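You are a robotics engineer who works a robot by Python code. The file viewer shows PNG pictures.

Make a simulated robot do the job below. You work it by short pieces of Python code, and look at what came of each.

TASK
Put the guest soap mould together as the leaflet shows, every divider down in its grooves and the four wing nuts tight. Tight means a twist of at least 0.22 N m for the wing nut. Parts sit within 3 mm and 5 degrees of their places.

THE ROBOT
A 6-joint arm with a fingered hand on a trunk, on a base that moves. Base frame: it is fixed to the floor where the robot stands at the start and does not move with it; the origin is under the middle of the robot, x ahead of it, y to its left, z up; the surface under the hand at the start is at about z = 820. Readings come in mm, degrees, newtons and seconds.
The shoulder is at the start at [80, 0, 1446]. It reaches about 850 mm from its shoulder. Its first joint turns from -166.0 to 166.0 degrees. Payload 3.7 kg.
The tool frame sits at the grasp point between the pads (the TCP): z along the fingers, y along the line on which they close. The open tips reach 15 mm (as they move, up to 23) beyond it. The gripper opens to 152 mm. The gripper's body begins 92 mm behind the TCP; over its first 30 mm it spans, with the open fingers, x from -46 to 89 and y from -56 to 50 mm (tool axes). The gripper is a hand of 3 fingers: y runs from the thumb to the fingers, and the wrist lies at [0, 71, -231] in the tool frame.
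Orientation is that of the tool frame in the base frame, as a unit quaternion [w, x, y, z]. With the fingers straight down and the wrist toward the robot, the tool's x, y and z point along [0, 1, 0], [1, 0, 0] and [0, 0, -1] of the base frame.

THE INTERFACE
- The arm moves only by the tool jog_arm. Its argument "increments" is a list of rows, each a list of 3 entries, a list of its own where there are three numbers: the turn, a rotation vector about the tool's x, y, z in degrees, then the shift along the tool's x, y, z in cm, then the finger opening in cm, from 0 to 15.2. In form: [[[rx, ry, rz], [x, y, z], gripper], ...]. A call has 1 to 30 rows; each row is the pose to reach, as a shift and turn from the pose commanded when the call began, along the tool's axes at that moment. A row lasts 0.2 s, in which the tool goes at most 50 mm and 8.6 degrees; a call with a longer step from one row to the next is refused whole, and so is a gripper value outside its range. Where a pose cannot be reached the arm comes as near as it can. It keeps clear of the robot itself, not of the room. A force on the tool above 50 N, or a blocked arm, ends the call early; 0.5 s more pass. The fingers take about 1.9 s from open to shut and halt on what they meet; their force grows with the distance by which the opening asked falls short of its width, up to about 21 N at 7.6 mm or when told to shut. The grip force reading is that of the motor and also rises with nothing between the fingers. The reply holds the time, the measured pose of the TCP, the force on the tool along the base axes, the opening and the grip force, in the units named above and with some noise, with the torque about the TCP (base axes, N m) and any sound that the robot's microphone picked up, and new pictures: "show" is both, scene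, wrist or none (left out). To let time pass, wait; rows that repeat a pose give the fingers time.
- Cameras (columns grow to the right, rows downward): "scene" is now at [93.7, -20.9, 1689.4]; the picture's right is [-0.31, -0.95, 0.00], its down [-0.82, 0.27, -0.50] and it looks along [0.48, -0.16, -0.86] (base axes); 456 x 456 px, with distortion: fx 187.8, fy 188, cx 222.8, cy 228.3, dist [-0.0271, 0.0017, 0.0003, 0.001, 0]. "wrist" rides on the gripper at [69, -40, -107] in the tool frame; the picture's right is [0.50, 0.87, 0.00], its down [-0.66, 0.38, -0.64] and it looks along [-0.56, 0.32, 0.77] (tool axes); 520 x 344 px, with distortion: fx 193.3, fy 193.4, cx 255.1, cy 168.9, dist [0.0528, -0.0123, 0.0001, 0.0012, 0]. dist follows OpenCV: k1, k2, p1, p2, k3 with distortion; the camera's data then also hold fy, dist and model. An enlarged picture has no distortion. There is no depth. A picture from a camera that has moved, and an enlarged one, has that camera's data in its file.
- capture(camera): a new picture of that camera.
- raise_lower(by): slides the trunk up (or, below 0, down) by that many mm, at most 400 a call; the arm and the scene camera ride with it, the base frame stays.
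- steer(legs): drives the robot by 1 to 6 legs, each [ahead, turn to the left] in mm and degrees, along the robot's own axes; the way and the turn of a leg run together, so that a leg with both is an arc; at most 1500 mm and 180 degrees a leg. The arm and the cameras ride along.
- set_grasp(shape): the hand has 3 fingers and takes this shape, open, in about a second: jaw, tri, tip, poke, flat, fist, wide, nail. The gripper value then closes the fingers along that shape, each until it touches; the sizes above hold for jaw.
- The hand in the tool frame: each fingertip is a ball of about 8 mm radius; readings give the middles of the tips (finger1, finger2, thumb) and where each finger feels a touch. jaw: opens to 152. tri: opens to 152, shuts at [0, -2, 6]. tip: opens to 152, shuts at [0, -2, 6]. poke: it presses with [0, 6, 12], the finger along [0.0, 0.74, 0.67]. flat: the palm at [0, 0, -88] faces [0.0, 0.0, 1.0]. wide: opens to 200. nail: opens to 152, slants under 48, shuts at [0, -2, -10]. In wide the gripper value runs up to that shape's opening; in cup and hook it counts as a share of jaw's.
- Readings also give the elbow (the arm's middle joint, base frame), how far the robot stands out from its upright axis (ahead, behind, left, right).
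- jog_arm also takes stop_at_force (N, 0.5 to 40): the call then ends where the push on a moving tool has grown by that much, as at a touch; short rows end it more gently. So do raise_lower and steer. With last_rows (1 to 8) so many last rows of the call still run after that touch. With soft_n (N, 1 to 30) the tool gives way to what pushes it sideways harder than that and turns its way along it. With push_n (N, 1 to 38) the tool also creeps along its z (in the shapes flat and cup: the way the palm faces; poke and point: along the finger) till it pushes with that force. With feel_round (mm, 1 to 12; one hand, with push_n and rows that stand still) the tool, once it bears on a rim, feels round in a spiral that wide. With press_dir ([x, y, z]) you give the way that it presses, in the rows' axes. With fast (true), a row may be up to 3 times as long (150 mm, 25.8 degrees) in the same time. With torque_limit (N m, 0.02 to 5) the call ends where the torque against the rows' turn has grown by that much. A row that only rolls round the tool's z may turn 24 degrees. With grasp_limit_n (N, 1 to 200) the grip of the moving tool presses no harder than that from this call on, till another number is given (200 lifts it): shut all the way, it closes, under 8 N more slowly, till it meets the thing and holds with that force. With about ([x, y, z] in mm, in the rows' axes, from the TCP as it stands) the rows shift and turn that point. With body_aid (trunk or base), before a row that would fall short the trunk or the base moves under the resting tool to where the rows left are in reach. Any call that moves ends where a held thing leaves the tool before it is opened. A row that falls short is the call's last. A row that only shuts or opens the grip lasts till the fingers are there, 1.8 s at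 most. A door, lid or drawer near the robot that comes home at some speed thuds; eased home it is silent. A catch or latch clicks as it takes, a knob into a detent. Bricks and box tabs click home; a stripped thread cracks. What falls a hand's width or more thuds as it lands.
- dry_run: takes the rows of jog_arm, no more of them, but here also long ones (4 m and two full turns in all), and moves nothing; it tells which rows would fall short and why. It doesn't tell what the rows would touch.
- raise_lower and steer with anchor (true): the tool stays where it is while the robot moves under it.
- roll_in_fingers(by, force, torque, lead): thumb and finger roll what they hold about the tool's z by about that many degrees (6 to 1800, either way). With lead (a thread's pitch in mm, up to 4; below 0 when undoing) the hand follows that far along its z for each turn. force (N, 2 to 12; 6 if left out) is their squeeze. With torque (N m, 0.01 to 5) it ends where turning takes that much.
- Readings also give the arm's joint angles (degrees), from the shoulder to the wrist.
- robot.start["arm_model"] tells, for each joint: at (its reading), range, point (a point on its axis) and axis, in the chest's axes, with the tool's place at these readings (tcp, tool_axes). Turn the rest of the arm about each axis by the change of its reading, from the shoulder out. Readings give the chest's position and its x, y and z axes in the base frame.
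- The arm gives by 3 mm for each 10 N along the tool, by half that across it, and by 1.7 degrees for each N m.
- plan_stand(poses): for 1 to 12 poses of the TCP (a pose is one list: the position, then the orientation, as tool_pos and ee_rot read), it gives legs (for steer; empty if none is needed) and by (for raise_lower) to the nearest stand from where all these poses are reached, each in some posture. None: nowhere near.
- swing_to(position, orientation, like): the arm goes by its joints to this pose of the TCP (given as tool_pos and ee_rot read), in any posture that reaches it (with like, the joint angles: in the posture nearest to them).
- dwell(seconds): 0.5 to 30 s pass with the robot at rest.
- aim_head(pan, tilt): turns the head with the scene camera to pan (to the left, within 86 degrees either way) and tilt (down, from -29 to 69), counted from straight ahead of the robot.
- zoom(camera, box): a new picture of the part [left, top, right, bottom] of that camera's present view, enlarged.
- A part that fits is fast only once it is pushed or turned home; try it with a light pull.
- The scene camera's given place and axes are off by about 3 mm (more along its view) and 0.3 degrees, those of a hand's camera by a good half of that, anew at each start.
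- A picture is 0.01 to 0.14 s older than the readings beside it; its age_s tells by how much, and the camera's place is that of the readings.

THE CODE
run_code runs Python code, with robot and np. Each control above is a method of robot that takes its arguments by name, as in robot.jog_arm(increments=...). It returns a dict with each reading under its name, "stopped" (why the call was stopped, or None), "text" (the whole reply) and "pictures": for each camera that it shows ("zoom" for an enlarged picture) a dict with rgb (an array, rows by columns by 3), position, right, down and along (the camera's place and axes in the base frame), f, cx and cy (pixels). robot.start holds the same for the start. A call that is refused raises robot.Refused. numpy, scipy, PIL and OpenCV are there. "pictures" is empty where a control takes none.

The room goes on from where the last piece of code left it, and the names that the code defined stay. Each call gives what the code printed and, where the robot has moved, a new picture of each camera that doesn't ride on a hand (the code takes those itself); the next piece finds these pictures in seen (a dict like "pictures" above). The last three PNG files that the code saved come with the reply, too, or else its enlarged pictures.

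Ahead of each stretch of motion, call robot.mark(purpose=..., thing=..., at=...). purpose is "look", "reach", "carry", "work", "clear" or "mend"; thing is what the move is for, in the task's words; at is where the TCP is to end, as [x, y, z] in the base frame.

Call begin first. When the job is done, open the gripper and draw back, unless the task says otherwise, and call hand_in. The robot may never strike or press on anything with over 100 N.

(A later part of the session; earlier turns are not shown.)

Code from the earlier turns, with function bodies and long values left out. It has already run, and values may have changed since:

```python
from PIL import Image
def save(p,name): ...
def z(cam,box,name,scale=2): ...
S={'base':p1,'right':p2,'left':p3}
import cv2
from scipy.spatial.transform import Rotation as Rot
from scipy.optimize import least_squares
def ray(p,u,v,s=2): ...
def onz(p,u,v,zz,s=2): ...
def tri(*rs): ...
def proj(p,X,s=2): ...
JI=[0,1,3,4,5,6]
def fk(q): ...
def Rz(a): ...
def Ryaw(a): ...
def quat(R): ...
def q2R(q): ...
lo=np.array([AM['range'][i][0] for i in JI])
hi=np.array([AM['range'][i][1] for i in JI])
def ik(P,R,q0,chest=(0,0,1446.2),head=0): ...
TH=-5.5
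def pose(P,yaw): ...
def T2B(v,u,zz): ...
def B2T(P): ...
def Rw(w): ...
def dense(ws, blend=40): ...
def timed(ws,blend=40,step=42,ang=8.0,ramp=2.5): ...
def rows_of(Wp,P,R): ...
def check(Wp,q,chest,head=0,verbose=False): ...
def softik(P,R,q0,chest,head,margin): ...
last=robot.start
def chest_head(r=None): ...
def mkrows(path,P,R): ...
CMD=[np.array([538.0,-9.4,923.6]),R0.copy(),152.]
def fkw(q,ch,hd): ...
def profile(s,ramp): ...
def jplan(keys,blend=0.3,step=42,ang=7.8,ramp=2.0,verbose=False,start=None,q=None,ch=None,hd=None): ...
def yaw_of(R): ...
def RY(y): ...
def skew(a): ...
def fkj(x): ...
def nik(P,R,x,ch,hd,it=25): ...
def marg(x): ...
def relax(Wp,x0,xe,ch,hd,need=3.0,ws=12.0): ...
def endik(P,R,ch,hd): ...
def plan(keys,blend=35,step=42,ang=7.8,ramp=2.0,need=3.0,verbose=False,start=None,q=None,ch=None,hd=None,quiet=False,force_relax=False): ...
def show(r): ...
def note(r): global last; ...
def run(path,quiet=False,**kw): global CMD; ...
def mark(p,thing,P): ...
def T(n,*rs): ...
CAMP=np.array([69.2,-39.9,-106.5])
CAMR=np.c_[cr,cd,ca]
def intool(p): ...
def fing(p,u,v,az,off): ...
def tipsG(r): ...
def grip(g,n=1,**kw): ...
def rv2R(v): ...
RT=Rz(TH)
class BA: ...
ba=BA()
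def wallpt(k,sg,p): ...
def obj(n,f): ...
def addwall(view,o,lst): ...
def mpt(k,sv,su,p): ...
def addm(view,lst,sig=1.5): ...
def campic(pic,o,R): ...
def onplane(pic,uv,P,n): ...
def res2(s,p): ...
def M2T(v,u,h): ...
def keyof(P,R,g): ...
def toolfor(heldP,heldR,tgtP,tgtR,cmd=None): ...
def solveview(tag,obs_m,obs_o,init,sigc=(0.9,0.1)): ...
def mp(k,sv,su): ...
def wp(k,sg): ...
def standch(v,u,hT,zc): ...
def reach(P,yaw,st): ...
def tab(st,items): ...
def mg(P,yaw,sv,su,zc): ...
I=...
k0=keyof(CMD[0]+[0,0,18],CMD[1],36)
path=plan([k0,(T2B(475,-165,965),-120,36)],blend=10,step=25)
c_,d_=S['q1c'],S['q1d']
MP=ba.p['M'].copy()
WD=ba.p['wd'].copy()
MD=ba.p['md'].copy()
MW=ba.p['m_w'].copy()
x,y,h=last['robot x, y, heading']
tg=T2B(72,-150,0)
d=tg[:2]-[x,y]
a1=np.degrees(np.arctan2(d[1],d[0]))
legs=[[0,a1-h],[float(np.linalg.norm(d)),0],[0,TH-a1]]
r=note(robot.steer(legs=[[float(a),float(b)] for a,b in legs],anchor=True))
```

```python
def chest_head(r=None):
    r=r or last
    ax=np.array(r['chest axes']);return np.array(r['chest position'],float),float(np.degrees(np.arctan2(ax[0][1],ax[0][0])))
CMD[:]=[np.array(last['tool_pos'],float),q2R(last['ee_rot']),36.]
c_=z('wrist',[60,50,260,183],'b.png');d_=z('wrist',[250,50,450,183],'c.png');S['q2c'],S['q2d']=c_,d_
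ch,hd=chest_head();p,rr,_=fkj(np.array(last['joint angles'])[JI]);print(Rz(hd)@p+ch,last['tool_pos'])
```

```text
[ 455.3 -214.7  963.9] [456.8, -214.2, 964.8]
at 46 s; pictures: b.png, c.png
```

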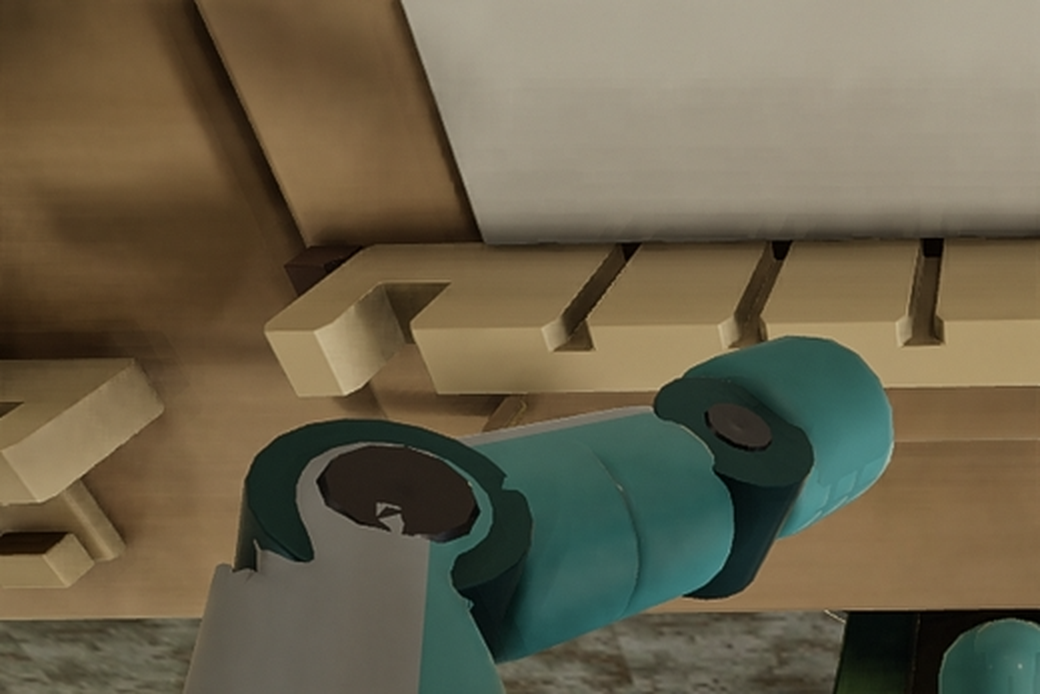

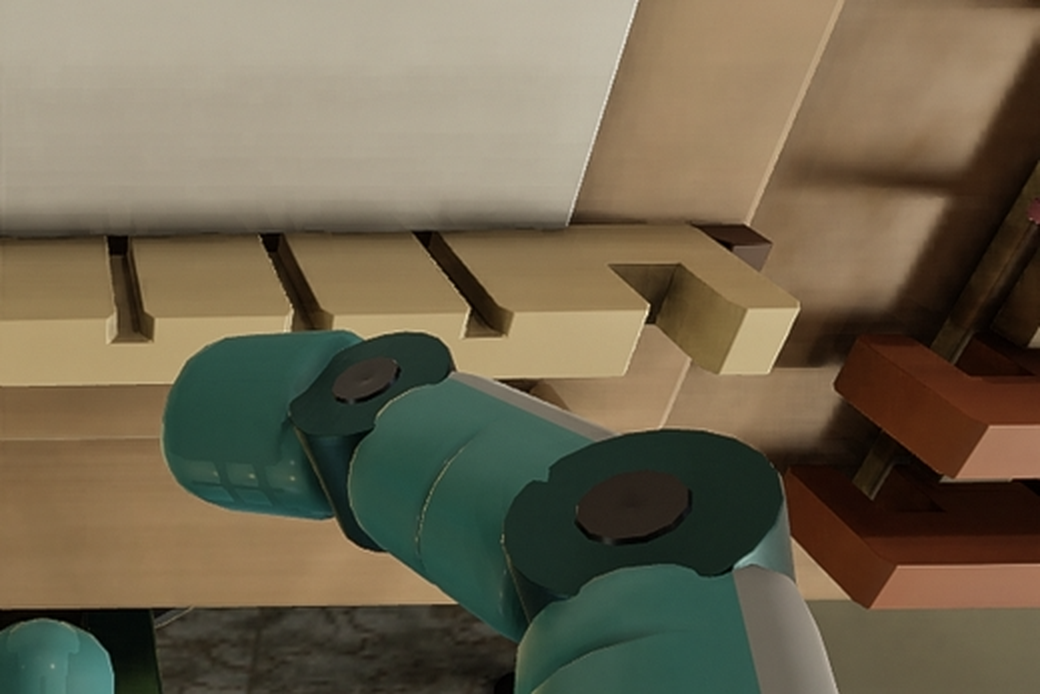

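```python
w2=ba.p['w2'];print(w2)
mark('reach','long wall',T2B(423,196.8,870))
path=plan([(T2B(423.2,196.8,950),-60,38),(T2B(423.2,196.8,897),-60,38)],blend=45,verbose=False)
r=run(path,show='wrist');save(r['pictures']['wrist'],'a.png');F=r['pictures']['wrist']
from PIL import ImageDraw
def truecam(pic,extra=np.zeros(6)):
    o=RT.T@np.array(pic['position']);R=RT.T@np.c_[pic['right'],pic['down'],pic['along']];U,_,Vt=np.linalg.svd(R);R=U@Vt
    d=MW+extra;return campic(pic,o+R@d[:3],R@rv2R(d[3:]))
def overlay(pic,pts,name,cam=None,s=2,col=(255,0,0)):
    q=truecam(pic) if cam is None else campic(pic,*cam)
    im=Image.fromarray(np.asarray(pic['rgb']).astype('uint8'));im=im.resize((im.width*s,im.height*s),Image.LANCZOS);dr=ImageDraw.Draw(im)
    pts=np.array(pts);ok=(pts-q['position'])@q['along']>20
    for (u,v) in proj(q,pts[ok],s):
        dr.line([u-5,v,u-2,v],fill=col);dr.line([u+2,v,u+5,v],fill=col);dr.line([u,v-5,u,v-2],fill=col);dr.line([u,v+2,u,v+5],fill=col)
    im.save(name)
def wallpts(p6): return [p6[:3]+rv2R(p6[3:])@wp(k,sg) for k in ('tf','tn','cif','cin','cof','con') for sg in (1,-1)]
overlay(F,wallpts(w2),'a.png')
```

```text
[431.4 196.7 872.8   0.    0.1   0.2]
rows 12 exact lean 0.1 dev 0 slack 10.4 max dq 9.8 qend [-44.4  21.6  73.2  39.  -85.6 102.8]
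t 49.2 stopped None | T [423.7 193.7 896. ] yaw -60.3 F(T) [ 0.4 -0.9 -0.4] Tq [0.02, 0.02, -0.04] gap 37.9 gf 0.0 tips [[22.6, 14.1, 7.1], [-22.8, 13.3, 5.4], [0.0, -28.2, 5.3]]
    joints allow a turn about the tool's z of: [60.0, -280.0]
at 49 s; pictures: scene, a.png
```

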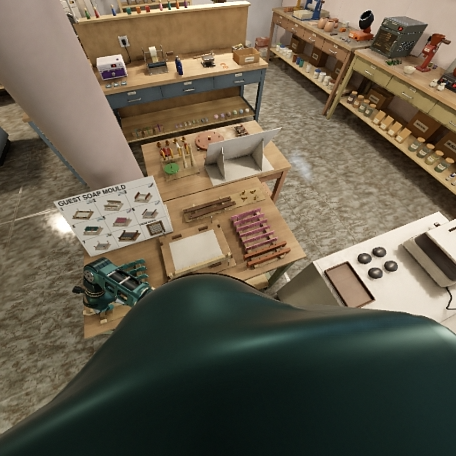

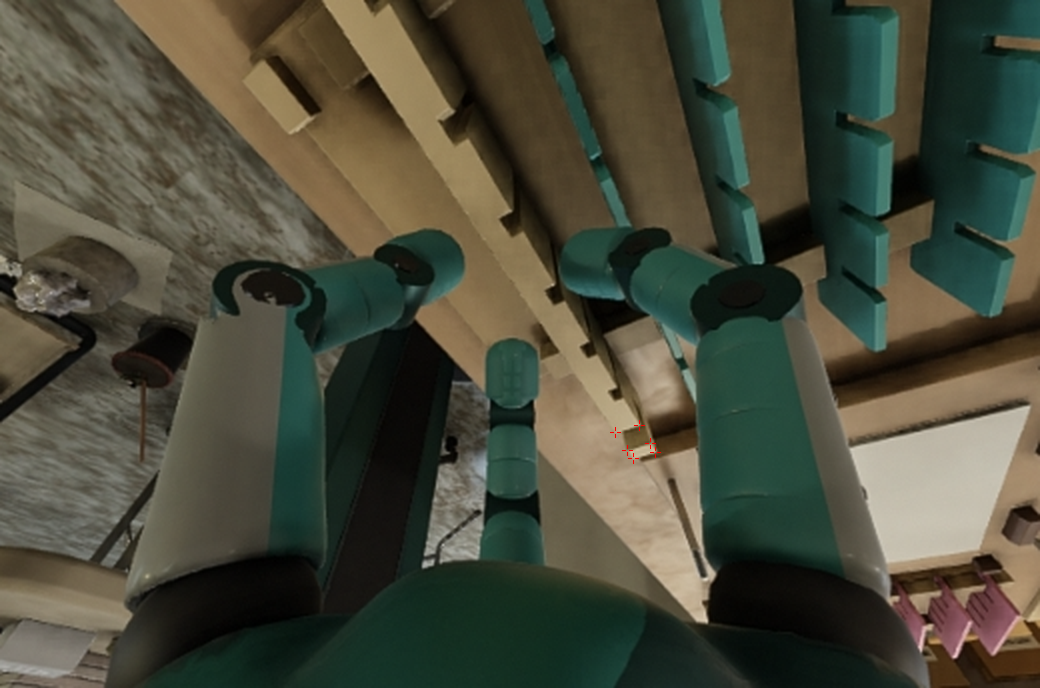

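```python
def camtool(pic):
    Rc=np.c_[pic['right'],pic['down'],pic['along']];U,_,Vt=np.linalg.svd(Rc);R=U@Vt@CAMR.T
    return np.array(pic['position'])-R@CAMP,R
def sync(r,k=0.5):
    Ps=[np.array(r['tool_pos'],float)];Rs=[q2R(r['ee_rot'])]
    if 'wrist' in r['pictures']:
        p,R=camtool(r['pictures']['wrist']);Ps.append(p);Rs.append(R)
    e=np.mean(Ps,0)-CMD[0];er=np.mean([Rot.from_matrix(R@CMD[1].T).as_rotvec() for R in Rs],0)
    CMD[0]=CMD[0]+k*e;CMD[1]=Rot.from_rotvec(k*er).as_matrix()@CMD[1]
    print('sync',[B2T(p) for p in Ps],'err',B2T(e),np.degrees(er).round(2).tolist())
sync(r,0.7)
path=plan([(T2B(423.2,196.8,888),-60,38),(T2B(423.2,196.8,870.5),-60,38)],blend=4,step=10,ramp=1.5)
r=run(path,stop_at_force=5)
r=grip(0,3,grasp_limit_n=10,show='wrist');save(r['pictures']['wrist'],'a.png')
```

```text
sync [array([423.7, 193.7, 896. ]), array([424.8, 194.7, 896.7])] err [ 1.  -2.6 -0.7] [-0.09, 0.11, -0.23]
rows 4 exact lean 0.1 dev 0 slack 26.9 max dq 2.5 qend [-44.5  22.2  66.5  39.4 -80.9  98.9]
t 50.7 stopped None | T [422.5 196.5 870.2] yaw -60.4 F(T) [-0.5  0.6  0.6] Tq [0.01, 0.03, 0.0] gap 37.9 gf 0.1 tips [[22.6, 14.1, 7.1], [-22.8, 13.3, 5.4], [0.0, -28.2, 5.3]]
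    joints allow a turn about the tool's z of: [60.0, -70.0]
t 52.4 stopped None | T [422.2 196.7 870.3] yaw -60.3 F(T) [ 0.3  0.6 -0.4] Tq [0.01, -0.02, 0.01] gap 8.4 gf 10.1 tips [[18.4, 11.0, 7.8], [-13.8, 7.7, 5.7], [-0.1, -9.4, 8.2]]
    mean force: [-0.04, 0.28, 0.63] | touch: [[12.5, 7.9, 7.6], -, [5.0, -6.3, 7.1]] | joints allow a turn about the tool's z of: [60.0, -70.0]
at 52 s; pictures: scene, a.png
```

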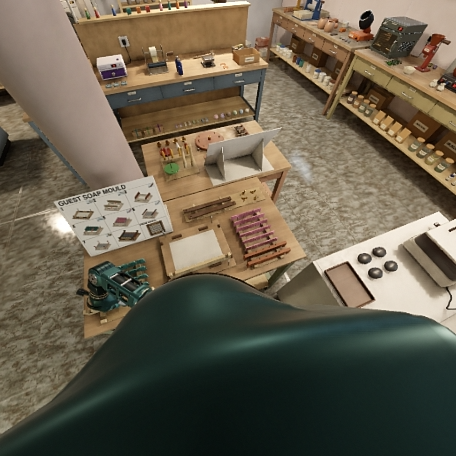

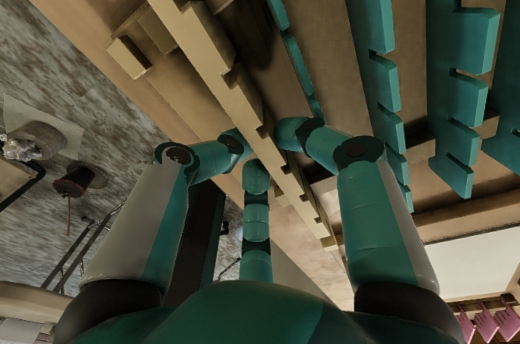

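```python
mark('mend','long wall',T2B(426.8,196.8,870))
path=[(CMD[0].copy(),CMD[1].copy(),20.),(CMD[0]+T2B(2,0,0),CMD[1].copy(),26.),(CMD[0]+T2B(4.3,0,0),CMD[1].copy(),27.)]
r=run(path)
r=grip(0,3,show='wrist');save(r['pictures']['wrist'],'a.png')
```

```text
t 53.8 stopped None | T [426.8 199.4 869.7] yaw -60.4 F(T) [-0.5  0.1  1.2] Tq [-0.0, 0.02, 0.02] gap 27.5 gf 0.1 tips [[18.2, 11.2, 5.5], [-18.0, 11.4, 6.0], [-0.6, -22.4, 5.7]]
    joints allow a turn about the tool's z of: [60.0, -70.0]
t 54.9 stopped None | T [427.  197.7 870.9] yaw -60.3 F(T) [-1.8  0.5  1.1] Tq [0.04, 0.05, 0.04] gap 11.4 gf 2.7 tips [[19.8, 11.0, 7.0], [-16.7, 9.8, 5.7], [0.2, -10.5, 7.1]]
    mean force: [-0.63, 0.28, 0.57] | touch: [[12.4, 8.1, 5.6], -, [4.9, -8.3, 7.6]] | joints allow a turn about the tool's z of: [60.0, -70.0]
at 55 s; pictures: scene, a.png
```

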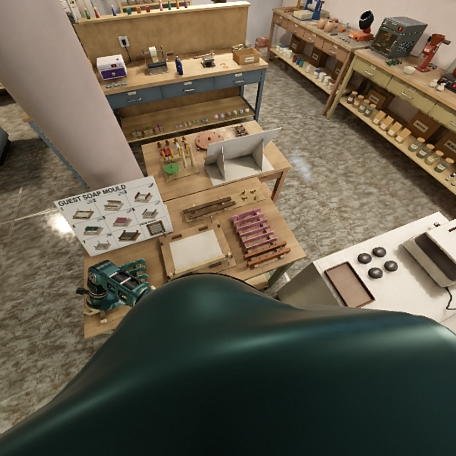

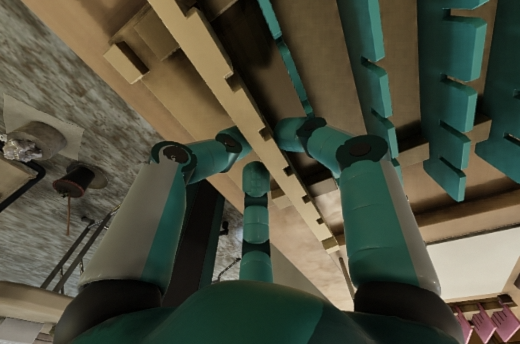

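```python
r=grip(0,5,show='wrist');S['g2']=z('wrist',[196,95,316,205],'b.png')
```

```text
t 56.0 stopped None | T [426.2 198.4 869.4] yaw -60.3 F(T) [-2.4  1.8  0.7] Tq [0.01, 0.04, 0.05] gap 10.6 gf 9.8 tips [[18.7, 11.0, 6.8], [-7.4, 5.3, 2.7], [0.0, -8.0, 7.1]]
    mean force: [-2.4, 1.46, 0.17] | touch: [[13.7, 7.8, 6.1], [-2.7, 5.7, 6.8], [3.7, -5.0, 6.0]] | joints allow a turn about the tool's z of: [60.0, -70.0]
at 56 s; pictures: scene, b.png
```

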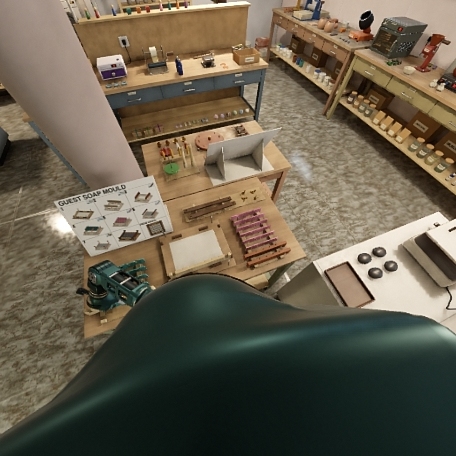

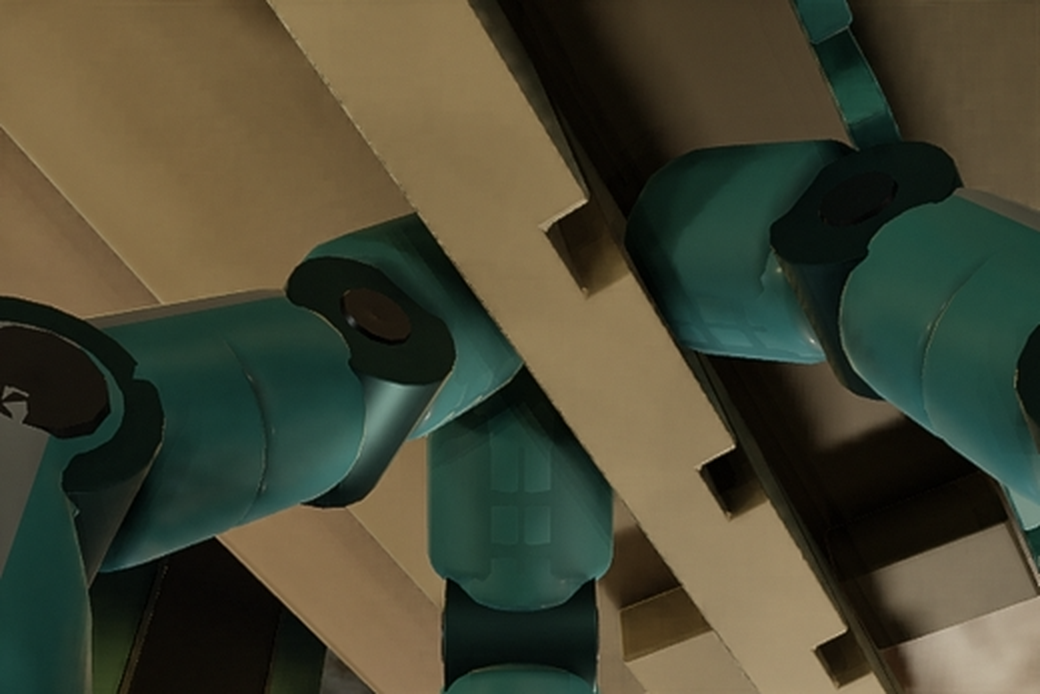

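```python
sync(r,0.4)
Tn=B2T(CMD[0]);print(Tn)
tgt=M2T(90.2+7.7,0,46.4+42)
path=plan([(T2B(Tn[0]-3,Tn[1],895),-60,0),(T2B(Tn[0]-3,Tn[1],975),-60,0),(T2B(tgt[0],tgt[1],975),120,0),(T2B(*tgt),120,0)],blend=[6,25,20],step=36,ramp=2.5,verbose=True)
```

```text
sync [array([426.2, 198.4, 869.4]), array([426.6, 198.4, 869.4])] err [-1.1  1.6 -1.1] [-0.06, 0.28, -0.24]
[427.  197.4 870.1]
[425.  196.3 878. ] -59 lean 1.1 0 [-43.9  22.9  66.7  39.8 -83.2  99.2]
[427.1 198.9 897.7] -58 lean 2.0 0 [-43.5  24.1  68.9  40.5 -87.5 100.3]
[435.5 204.6 927.3] -55 lean 2.4 0 [-43.   26.5  71.   41.4 -93.  100.9]
[446.3 206.9 955.8] -51 lean 2.5 0 [-42.3  29.5  72.   42.3 -98.7 100.3]
[455.  200.3 970.8] -47 lean 3.2 0 [ -41.2   32.2   70.5   42.7 -103.9   98. ]
[463.2 189.3 974. ] -43 lean 4.9 0 [ -39.9   34.8   66.5   42.5 -108.    93.8]
[474.8 179.9 973.4] -38 lean 6.3 0 [ -38.5   37.9   60.2   41.7 -110.7   87.9]
[489.6 172.6 972.2] -34 lean 7.0 0 [ -37.1   41.9   52.    40.1 -111.9   80.7]
[505.4 165.  970.9] -29 lean 7.2 0 [ -35.7   46.3   42.6   37.7 -112.    72.5]
[518.3 153.6 970.2] -24 lean 7.4 0 [ -34.4   50.8   33.    34.4 -112.    63.5]
[527.8 138.6 970.1] -18 lean 7.5 0 [ -33.1   54.9   24.1   30.4 -112.    53.9]
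[535.3 121.7 970.2] -11 lean 7.1 0 [ -31.8   58.1   16.7   25.7 -112.    44.2]
[543.3 104.5 970.2] -3 lean 6.3 0 [ -30.5   60.4   11.6   20.6 -112.    34.3]
[553.5  88.4 969.9] 4 lean 4.8 0 [ -29.3   61.7    8.8   15.  -112.    24.5]
[566.1  73.2 969.7] 12 lean 3.0 0 [ -28.1   62.3    8.     9.2 -112.    14.9]
[577.6  57.5 969.7] 20 lean 1.8 0 [ -26.9   62.4    8.     3.3 -112.     5.3]
[585.8  40.4 969.8] 28 lean 1.7 0 [ -25.8   62.4    8.    -2.7 -112.    -4.1]
[590.7  22.2 970.1] 36 lean 2.7 0 [ -24.7   62.3    8.    -8.5 -112.   -13.3]
[594.9   4.2 970.7] 43 lean 4.0 0 [ -23.6   61.9    8.8  -14.1 -112.   -22.3]
[601.  -12.4 971.3] 50 lean 5.1 0 [ -22.5   60.8   11.3  -19.4 -112.   -31.2]
[608.8 -27.8 971.7] 57 lean 5.7 0 [ -21.5   58.9   15.7  -24.3 -112.   -40. ]
[616.6 -42.7 972. ] 63 lean 6.0 0 [ -20.4   56.2   21.7  -28.7 -112.   -48.8]
[622.4 -57.5 972.5] 69 lean 6.2 0 [ -19.2   53.1   28.8  -32.5 -112.   -57.5]
[626.5 -72.3 973.1] 75 lean 6.0 0 [ -17.9   49.6   36.5  -35.7 -111.4  -66.1]
[630.  -87.  973.5] 81 lean 5.5 0 [ -16.6   46.2   44.   -38.1 -109.9  -74.5]
[ 633.5 -101.7  974. ] 87 lean 4.8 0 [ -15.2   43.    50.7  -39.7 -107.2  -82.7]
[ 638.  -116.5  974.3] 93 lean 3.9 0 [ -13.7   40.4   56.3  -40.5 -103.6  -90.3]
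[ 644.5 -130.9  974.7] 100 lean 2.8 0 [-12.1  38.3  60.5 -40.7 -99.2 -97.1]
[ 653.1 -144.4  974.4] 106 lean 1.5 0 [ -10.6   36.8   63.3  -40.3  -94.2 -102.9]
[ 660.3 -156.   969.4] 111 lean 0.9 0 [  -9.1   35.4   64.6  -39.5  -88.9 -107.3]
[ 657.7 -164.3  952.2] 116 lean 0.8 0 [  -8.    33.5   64.4  -38.3  -84.  -110.2]
[ 653.  -168.2  934.6] 118 lean 0.5 0 [  -7.2   31.9   63.7  -37.3  -80.  -111.7]
[ 652.7 -169.2  926.4] 120 lean 0.0 0 [  -6.8   31.2   63.1  -36.6  -77.7 -112.3]
rows 33 relaxed lean 7.5 dev 58 slack 0.0 max dq 9.8 qend [  -6.8   31.2   63.1  -36.6  -77.7 -112.3]
at 56 s; pictures: none, as the robot has not moved
```

```python
def relax(Wp,x0,xe,ch,hd,need=3.0,ws=12.0):
    N=len(Wp);X=np.array([x0+(xe-x0)*(i+1)/N for i in range(N)])
    Pc=[Rz(-hd)@(w[:3]-ch) for w in Wp];Rc=[Rz(-hd)@Rw(w) for w in Wp]
    m0=marg(x0);me=marg(xe)
    mm=np.array([min(need,m0+0.6*(i+1),me+0.6*(N-1-i)) for i in range(N-1)])
    L=(lo[None]+mm[:,None]).copy();L[:,2]=np.minimum(8,min(x0[2],xe[2]));L=L.ravel();H=(hi[None]-mm[:,None]).ravel()
    WT=[np.array([1,1,3,0.8,0.8,0.5])*(1+12*np.clip((ZLOW[0]-w[2])/25,0,1)) for w in Wp]
    D2=np.zeros((N+1,N+1))
    for i in range(N+1):
        D2[i,i]=-2
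        D2[i,max(i-1,0)]+=1;D2[i,min(i+1,N)]+=1
    def fj(v):
        Xs=np.vstack([x0,v.reshape(-1,6),xe]);F=[];J=np.zeros((6*(N-1)+6*(N+1),6*(N-1)))
        for i in range(N-1):
            p,r,Jx=fkj(Xs[i+1]);F.append(WT[i]*np.r_[p-Pc[i],300*cv2.Rodrigues(r@Rc[i].T)[0].ravel()])
            J[6*i:6*i+6,6*i:6*i+6]=WT[i][:,None]*Jx*np.pi/180
        J[6*(N-1):]=ws*np.kron(D2[:,1:N],np.eye(6))
        return np.r_[np.concatenate(F),ws*(D2@Xs).ravel()],J
    s=least_squares(lambda v:fj(v)[0],np.clip(X[:-1].ravel(),L+1e-3,H-1e-3),jac=lambda v:fj(v)[1],bounds=(L,H),max_nfev=80)
    return np.vstack([s.x.reshape(-1,6),xe])
ZLOW=[945]
mark('carry','long wall',T2B(tgt[0],tgt[1],882))
path=plan([(T2B(Tn[0]-3,Tn[1],885),-60,0),(T2B(Tn[0]-3,Tn[1],920),-60,0)],blend=6,step=22)
r=run(path)
if not r['stopped'] and r['grip_force']>6:
    path=plan([(T2B(Tn[0]+10,Tn[1]-10,975),-54,0),(T2B(tgt[0],tgt[1]+8,975),114,0),(T2B(*tgt),120,0)],blend=[25,20],step=40,ang=8.0,ramp=2.0)
    print(robot.dry_run(increments=mkrows(path[:30],CMD[0],CMD[1]))['text'])
```

```text
rows 5 exact lean 0.1 dev 0 slack 22.5 max dq 4.0 qend [-44.3  21.5  78.1  38.9 -89.5 105.8]
t 57.4 stopped None | T [424.5 198.8 920. ] yaw -59.8 F(T) [ 0.3 -0.2 -0.8] Tq [0.01, 0.02, -0.02] gap 10.6 gf 10.3 tips [[18.7, 11.0, 6.8], [-6.9, 4.3, 1.6], [-0.2, -7.0, 5.8]]
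    touch: [[14.4, 7.9, 5.8], [-2.4, 3.7, 5.3], [4.3, -4.2, 6.3]] | joints allow a turn about the tool's z of: [60.0, -50.0]
rows 29 relaxed lean 6.6 dev 57 slack 0.0 max dq 10.4 qend [  -6.8   31.1   63.4  -36.6  -77.8 -112.4]
would fall short: row 29 (row 29: the arm is stretched; short by 9.0 mm and 301.0 degrees; another posture of the arm reaches the last pose; with body_aid the robot looks for a place from which the rows are in reach)
fingertips at the last pose, as now bent (base frame): [[612.0, -228.0, 921.0], [639.0, -223.0, 925.0], [637.0, -236.0, 921.0]]
at 57 s; pictures: scene
```

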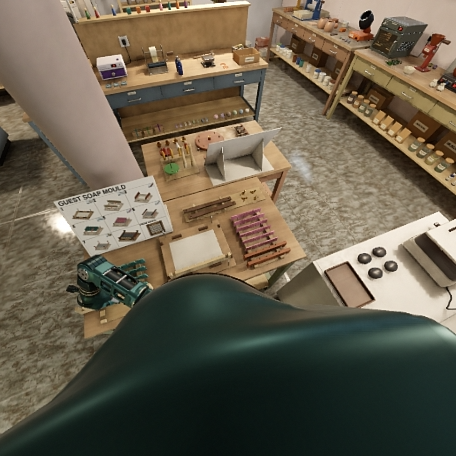

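```python
def mkrows(path,P,R):
    out=[];pv=np.zeros(3)
    for p,r_,g in path:
        v=np.degrees(Rot.from_matrix(R.T@r_).as_rotvec());n=np.linalg.norm(v)
        if n>1e-6:
            v=min([v*(n+k*360)/n for k in (-2,-1,0,1)],key=lambda x:np.linalg.norm(x-pv))
        pv=v;out.append([v.tolist(),(R.T@(p-P)/10).tolist(),float(np.clip(g/10,0,15.2))])
    return out
def dry(path):
    t=robot.dry_run(increments=mkrows(path[:30],CMD[0],CMD[1]))['text'];ok='every row is in reach' in t
    if not ok: print(t)
    return ok
if dry(path):
    r=run(path,show='wrist');sync(r);F=r['pictures']['wrist'];save(F,'a.png')
    c_=z('wrist',[250,150,400,250],'b.png');d_=z('wrist',[130,0,340,140],'c.png')
```

```text
t 63.7 stopped None | T [ 651.9 -169.3  927.1] yaw 119.9 F(T) [-0.3  0.1 -0.8] Tq [0.01, -0.02, -0.01] gap 10.2 gf 10.5 tips [[18.7, 11.0, 6.8], [-6.9, 4.3, 1.6], [-0.2, -7.0, 5.8]]
    touch: [[14.2, 8.1, 6.1], -, [3.3, -3.1, 5.6]] | joints allow a turn about the tool's z of: [50.0, -50.0]
sync [array([ 651.9, -169.3,  927.1]), array([ 654.3, -168.6,  927.8])] err [0.4 0.3 1.1] [0.05, -0.19, -0.09]
at 64 s; pictures: scene, a.png, b.png, c.png
```

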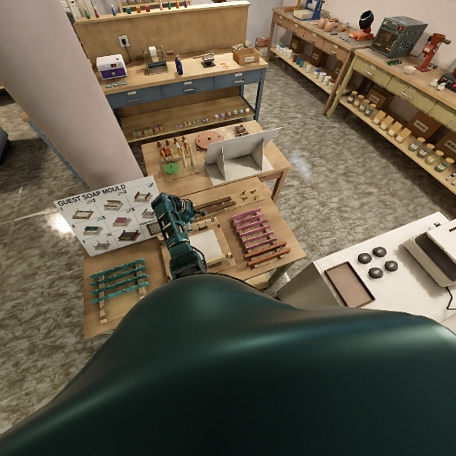

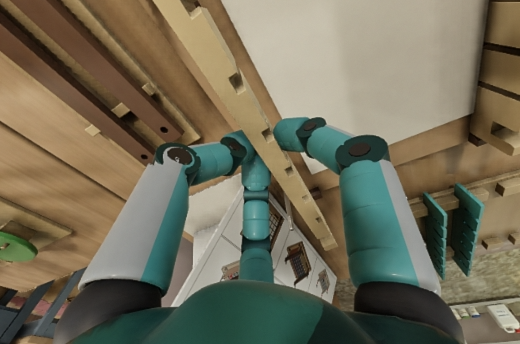

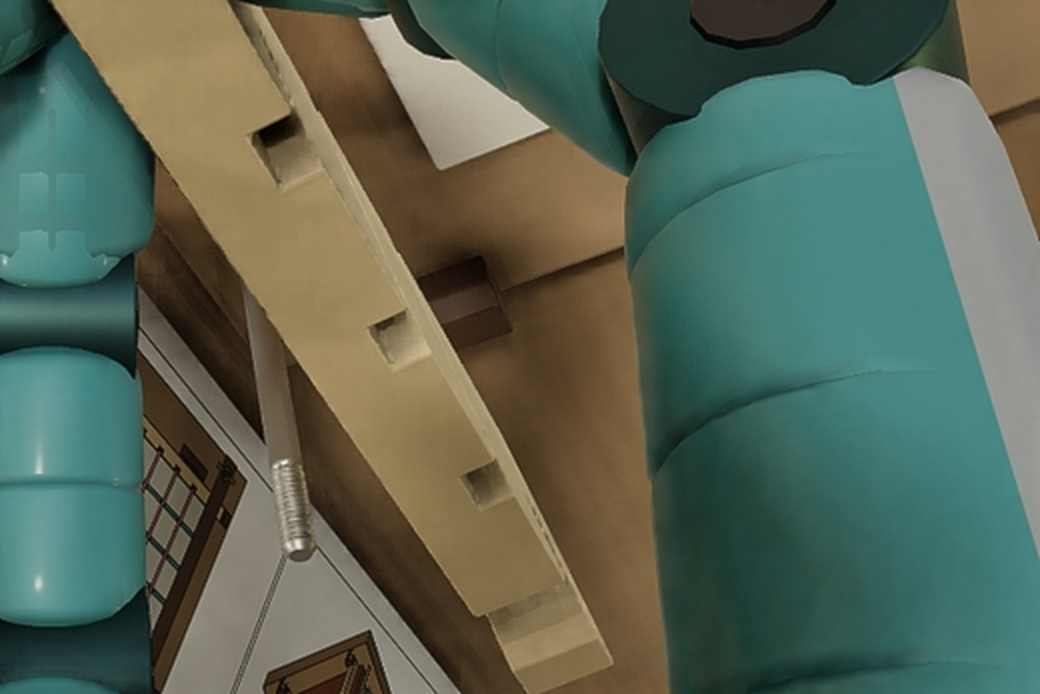

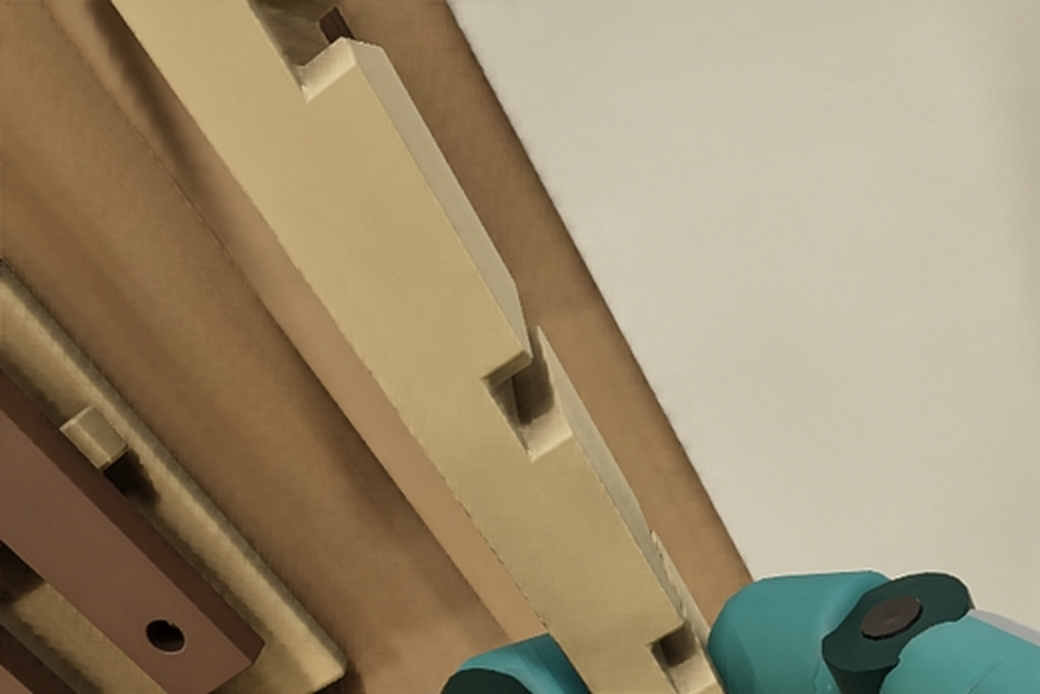

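```python
e_=z('wrist',[400,50,520,190],'a.png')
S['r1c'],S['r1d'],S['r1e']=c_,d_,e_
```

```text
at 64 s; pictures: a.png
```

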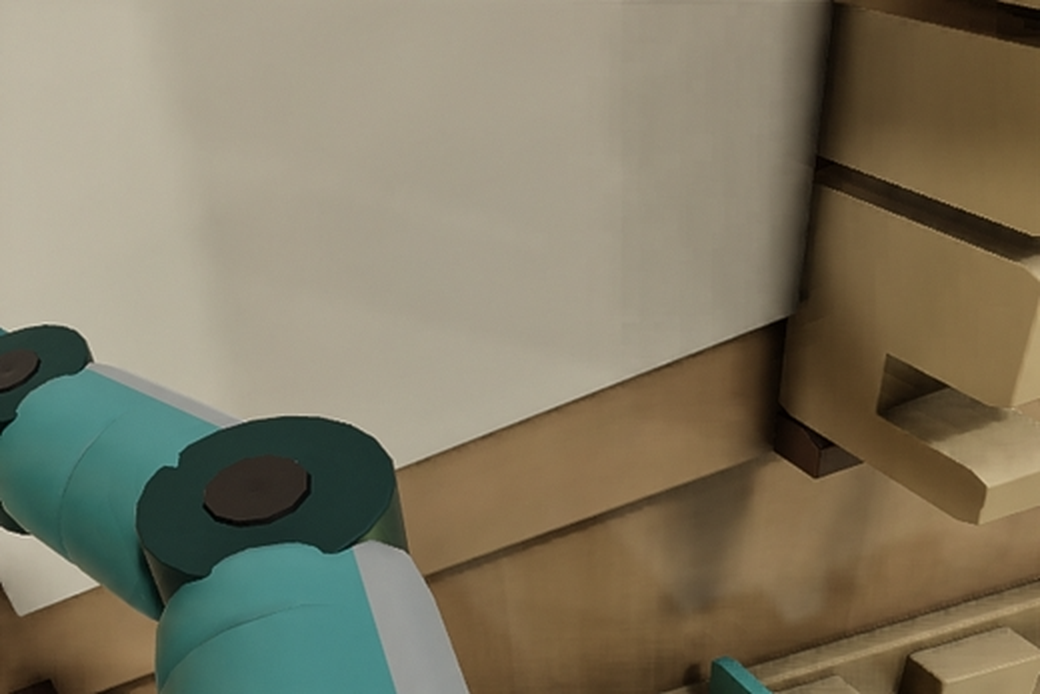

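```python
def nxy(pic,uv): return np.array([((uv[0]+.5)/2-.5-pic['cx'])/pic['f'],((uv[1]+.5)/2-.5-pic['cy'])/pic['f']]),2*pic['f']/1.5
def solveview(tag,obs_m,obs_o,init,sigc=(0.9,0.1),sigo=(30,15),quiet=False):
    """obs: (pic,X,uv) or (pic,X,uv,dir) for a point anywhere on a line. init: object's pose in the mould frame (xyz, rotvec deg)"""
    pic=(obs_m+obs_o)[0][0]
    o0=RT.T@np.array(pic['position']);R_=RT.T@np.c_[pic['right'],pic['down'],pic['along']];U,_,Vt=np.linalg.svd(R_);R_=U@Vt
    RM=rv2R(MP[3:]);init=np.array(init,float);Ri=rv2R(init[3:])
    def cam(x): d=MW+x[:6];return o0+R_@d[:3],R_@rv2R(d[3:])
    def one(ob,Pf,Rf,o,R):
        xy,w=nxy(ob[0],ob[2]);Y=R.T@(Pf+Rf@np.array(ob[1],float)-o)
        if len(ob)==3: return (Y[:2]/Y[2]-xy)*w
        n=np.cross(Y,R.T@Rf@np.array(ob[3],float));return np.array([n@np.r_[xy,1]/np.linalg.norm(n[:2])*w,0])
    def f(x):
        o,R=cam(x);out=[x[:3]/sigc[0],x[3:6]/sigc[1],x[6:9]/sigo[0],x[9:]/sigo[1]]
        out+=[one(ob,MP[:3],RM,o,R) for ob in obs_m]
        out+=[one(ob,MP[:3]+RM@(init[:3]+x[6:9]),RM@rv2R(x[9:])@Ri,o,R) for ob in obs_o]
        return np.concatenate(out)
    s=least_squares(f,np.zeros(12),loss='soft_l1',f_scale=2)
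    e=s.fun[12:].reshape(-1,2);x=s.x;sd=np.sqrt(np.diag(np.linalg.pinv(s.jac.T@s.jac)))
    if not quiet: print(tag,'cam',np.round(x[:6],2).tolist(),'\n  obj in mould',np.round(init[:3]+x[6:9],2).tolist(),'tilt',np.round(x[9:],2).tolist(),'sd',np.round(sd[6:],2).tolist(),'rms %.2f'%np.sqrt((e**2).mean()),'bad',[(i,v.round(1).tolist()) for i,v in enumerate(e) if np.abs(v).max()>2.5])
    return (MP[:3]+RM@(init[:3]+x[6:9]),RM@rv2R(x[9:])@Ri),cam(x)
Tk=WD[1];gs=np.array([B2T(onz(S['h1a'],x,372,872.9)) for x in (397,455,616,677,837,897)]+[B2T(onz(S['h1b'],x,370,872.9)) for x in (84,143,306,365,528,587)])[:,1]
o_,R_=ba.cam('h1');gs=np.array([onz(campic(S['h1a'],o_,R_),x,372,w2[2]) for x in (397,455,616,677,837,897)]+[onz(campic(S['h1b'],o_,R_),x,370,w2[2]) for x in (84,143,306,365,528,587)])
print(gs[:,1]-w2[1],onz(campic(S['h1a'],o_,R_),870,406,w2[2])[0]-gs[4,0])
PITCH=(gs[:2,1].mean()-gs[-2:,1].mean())/5;GW=np.mean(gs[0::2,1]-gs[1::2,1])/2;GD=5.05;print(PITCH,GW)
def gp(i,side,back): return np.array([Tk/2-(GD if back else 0),i*PITCH+side*GW,0])
om=[(c_,mp('lin',1,1),(441,169)),(c_,mp('st',1,1),(299,553)),(d_,mp('lin',1,1),(447,0),(0,1,0)),(d_,mp('lin',1,1),(750,578),(0,1,0)),(e_,mp('lin',-1,1),(798,313)),(e_,mp('lin',1,1),(400,467),(1,0,0))]
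oo=[(d_,gp(2.5,-1,1),(307,103)),(d_,gp(2.5,-1,0),(357,62)),(d_,gp(1.5,1,0),(522,350)),(d_,gp(1.5,1,1),(482,378)),(d_,gp(1.5,-1,1),(533,462)),(d_,gp(1.5,-1,0),(575,430)),(d_,gp(.5,1,0),(683,622)),(d_,gp(.5,1,1),(648,645)),
(c_,gp(-.5,1,0),(292,113)),(c_,gp(-.5,1,1),(247,136)),(c_,gp(-.5,-1,1),(281,192)),(c_,gp(-1.5,1,0),(406,309)),(c_,gp(-1.5,1,1),(367,327)),(c_,gp(-1.5,-1,1),(394,372)),(c_,gp(-2.5,1,0),(495,459)),(c_,gp(-2.5,1,1),(459,475)),(c_,gp(-2.5,-1,1),(479,511)),
(c_,wp('cin',-1),(476,614)),(c_,wp('tf',-1),(613,664)),(d_,(-Tk/2,0,0),(110,0),(0,1,0)),(d_,(-Tk/2,0,0),(550,634),(0,1,0)),(c_,(-Tk/2,0,0),(155,150),(0,1,0)),
(d_,(Tk/2,0,-WD[2]),(513,275),(0,1,0)),(d_,(Tk/2,0,-WD[2]),(383,49),(0,1,0)),(d_,(Tk/2,0,-WD[2]),(538,326),(0,1,0)),(c_,(Tk/2,0,-WD[2]),(316,110),(0,1,0)),(c_,(Tk/2,0,-WD[2]),(399,253),(0,1,0))]
held,cm=solveview('r1',om,oo,[90.2,0,90,0,0,180])
```

```text
[ 89.6  80.7  55.9  46.5  21.9  12.7 -12.  -21.  -46.1 -55.1 -80.1 -89.2] -5.030329979439898
33.96302838575873 4.558854544233398
r1 cam [-0.79, -0.72, 0.26, 0.0, -0.12, 0.02] 
  obj in mould [88.46, 4.21, 92.56] tilt [-1.95, -7.35, -0.95] sd [0.2, 0.36, 0.37, 0.13, 0.16, 0.07] rms 0.95 bad [(11, [-0.9, 3.2]), (25, [-3.2, 0.0])]
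at 64 s; pictures: none, as the robot has not moved
```

```python
def tgtpose(v,u,h,yaw): return M2T(v,u,h),rv2R(MP[3:])@Rz(yaw)
P,R=toolfor(*held,*tgtpose(90.5,0,WD[2]+14,180));print(B2T(P),keyof(P,R,0))
path=plan([keyof(P,R,0)],step=10,ang=2.5)
r=run(path,show='wrist');F=r['pictures']['wrist']
c_=z('wrist',[250,150,400,250],'a.png');d_=z('wrist',[130,0,340,140],'b.png');e_=z('wrist',[400,50,520,190],'c.png')
```

```text
[ 654.5 -173.   893.4] (array([ 634.9, -234.9,  893.4]), np.float64(120.89978367045805), 0, (np.float64(2.5860371123944983), np.float64(7.060966408308085)))
rows 6 exact lean 7.5 dev 0 slack 34.3 max dq 6.2 qend [  -5.3   40.6   39.4  -34.9  -70.3 -110.1]
t 65.6 stopped None | T [ 654.1 -171.9  893.1] yaw 120.7 F(T) [ 0.7 -0.6 -0.8] Tq [-0.02, -0.01, 0.04] gap 10.2 gf 10.2 tips [[18.7, 11.0, 6.8], [-6.9, 4.3, 1.6], [-0.2, -7.0, 5.8]]
    touch: [[14.2, 8.7, 6.3], -, [2.9, -3.3, 6.0]] | joints allow a turn about the tool's z of: [10.0, -50.0]
at 66 s; pictures: scene, a.png, b.png, c.png
```

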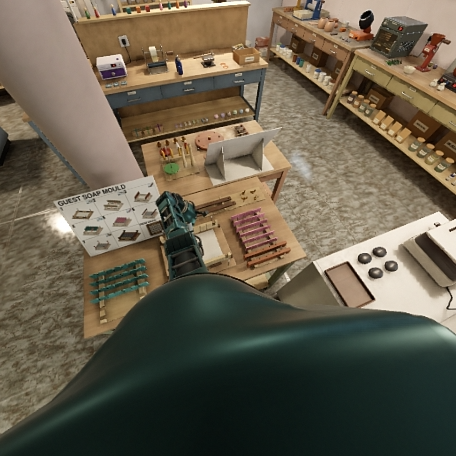

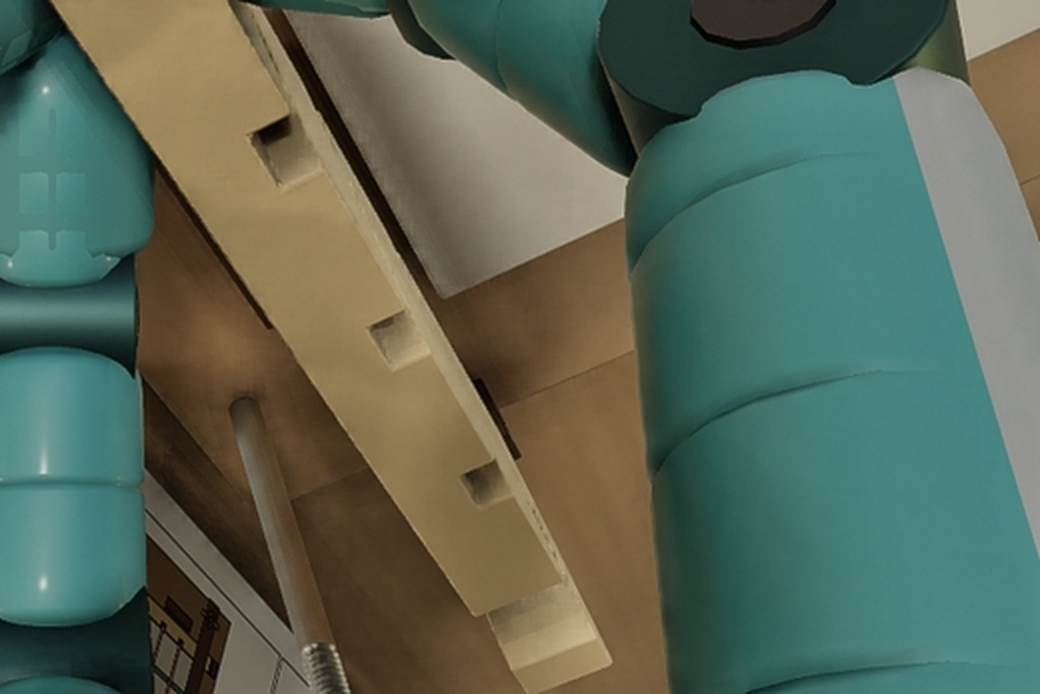

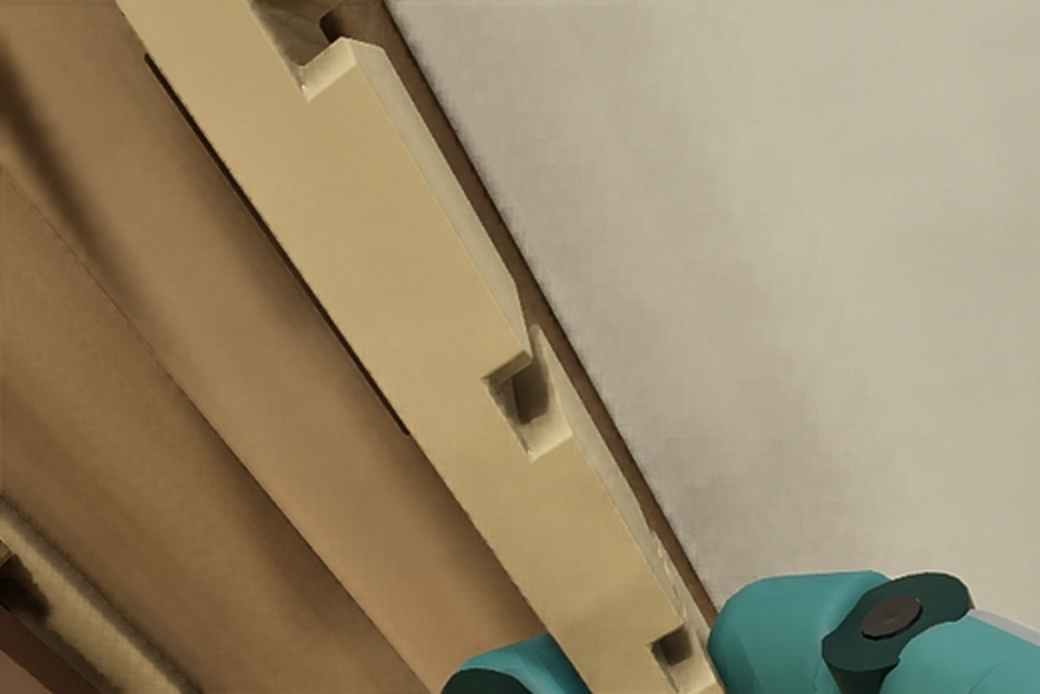

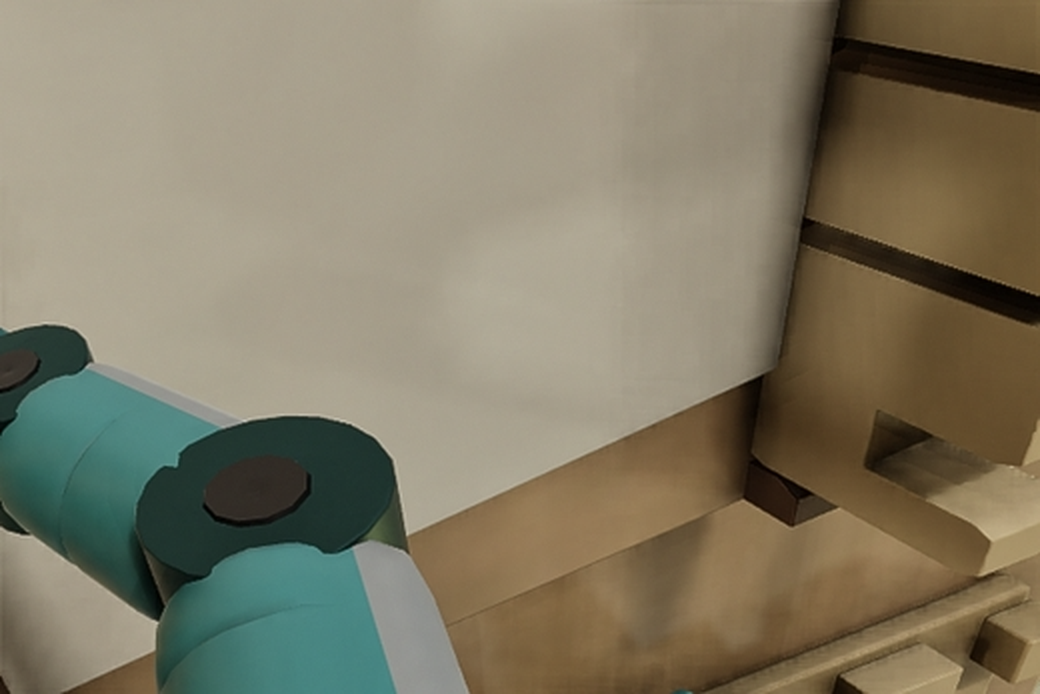

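```python
def reob(oo,m): return [(m[id(o[0])],)+tuple(o[1:]) for o in oo]
oo2=reob(oo,{id(S['r1c']):c_,id(S['r1d']):d_})
om=[(c_,mp('lin',1,1),(444,297)),(c_,mp('sb',1,1),(243,407)),(d_,mp('lin',1,1),(386,0),(0,1,0)),(d_,mp('lin',1,1),(716,610),(0,1,0)),(e_,mp('lin',-1,1),(778,369)),(e_,mp('lin',1,1),(408,535),(1,0,0)),(c_,mp('lin',1,1),(625,215),(1,0,0))]
held,cm=solveview('r2',om,oo2,[90.2,0,60,0,0,180])
def lower(held,v,u,h1,h2,yaw,force,step=4,g=0,**kw):
    P1,R=toolfor(*held,*tgtpose(v,u,h1,yaw));P2,R=toolfor(*held,*tgtpose(v,u,h2,yaw))
    path=plan([keyof(P1,R,g),keyof(P2,R,g)],blend=1,step=step,ang=1.5,ramp=1.2)
    z0=last['tool_pos'][2];zc=CMD[0][2]
    r=run(path,stop_at_force=force,show='wrist',**kw);print('asked to sink %.1f, sank %.1f'%(zc-P2[2],z0-r['tool_pos'][2]));return r
r=lower(held,90.6,0,WD[2]+12,WD[2]-3.5,180,7)
c_=z('wrist',[250,150,400,250],'a.png');d_=z('wrist',[130,0,340,140],'b.png');e_=z('wrist',[400,50,520,190],'c.png')
```

```text
r2 cam [-0.59, -0.15, 0.79, -0.04, -0.16, -0.02] 
  obj in mould [91.4, 0.0, 60.22] tilt [-0.09, -0.16, 0.13] sd [0.16, 0.39, 0.42, 0.13, 0.16, 0.07] rms 0.94 bad [(12, [-0.9, 3.2]), (26, [-3.2, 0.0])]
rows 6 exact lean 7.7 dev 0 slack 24.4 max dq 2.4 qend [  -5.2   43.5   29.4  -36.4  -64.7 -105.7]
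t 67.1 stopped None | T [ 654.6 -171.9  879.1] yaw 120.6 F(T) [-0.1 -0.9  3.8] Tq [-0.02, 0.06, 0.04] gap 10.3 gf 9.8 tips [[18.7, 11.0, 6.8], [-6.9, 4.3, 1.6], [0.1, -7.1, 5.2]]
    touch: [[14.8, 7.5, 5.1], -, [2.3, -2.9, 6.4]] | joints allow a turn about the tool's z of: [0.0, -50.0]
asked to sink 17.4, sank 14.0
at 67 s; pictures: scene, a.png, b.png, c.png
```

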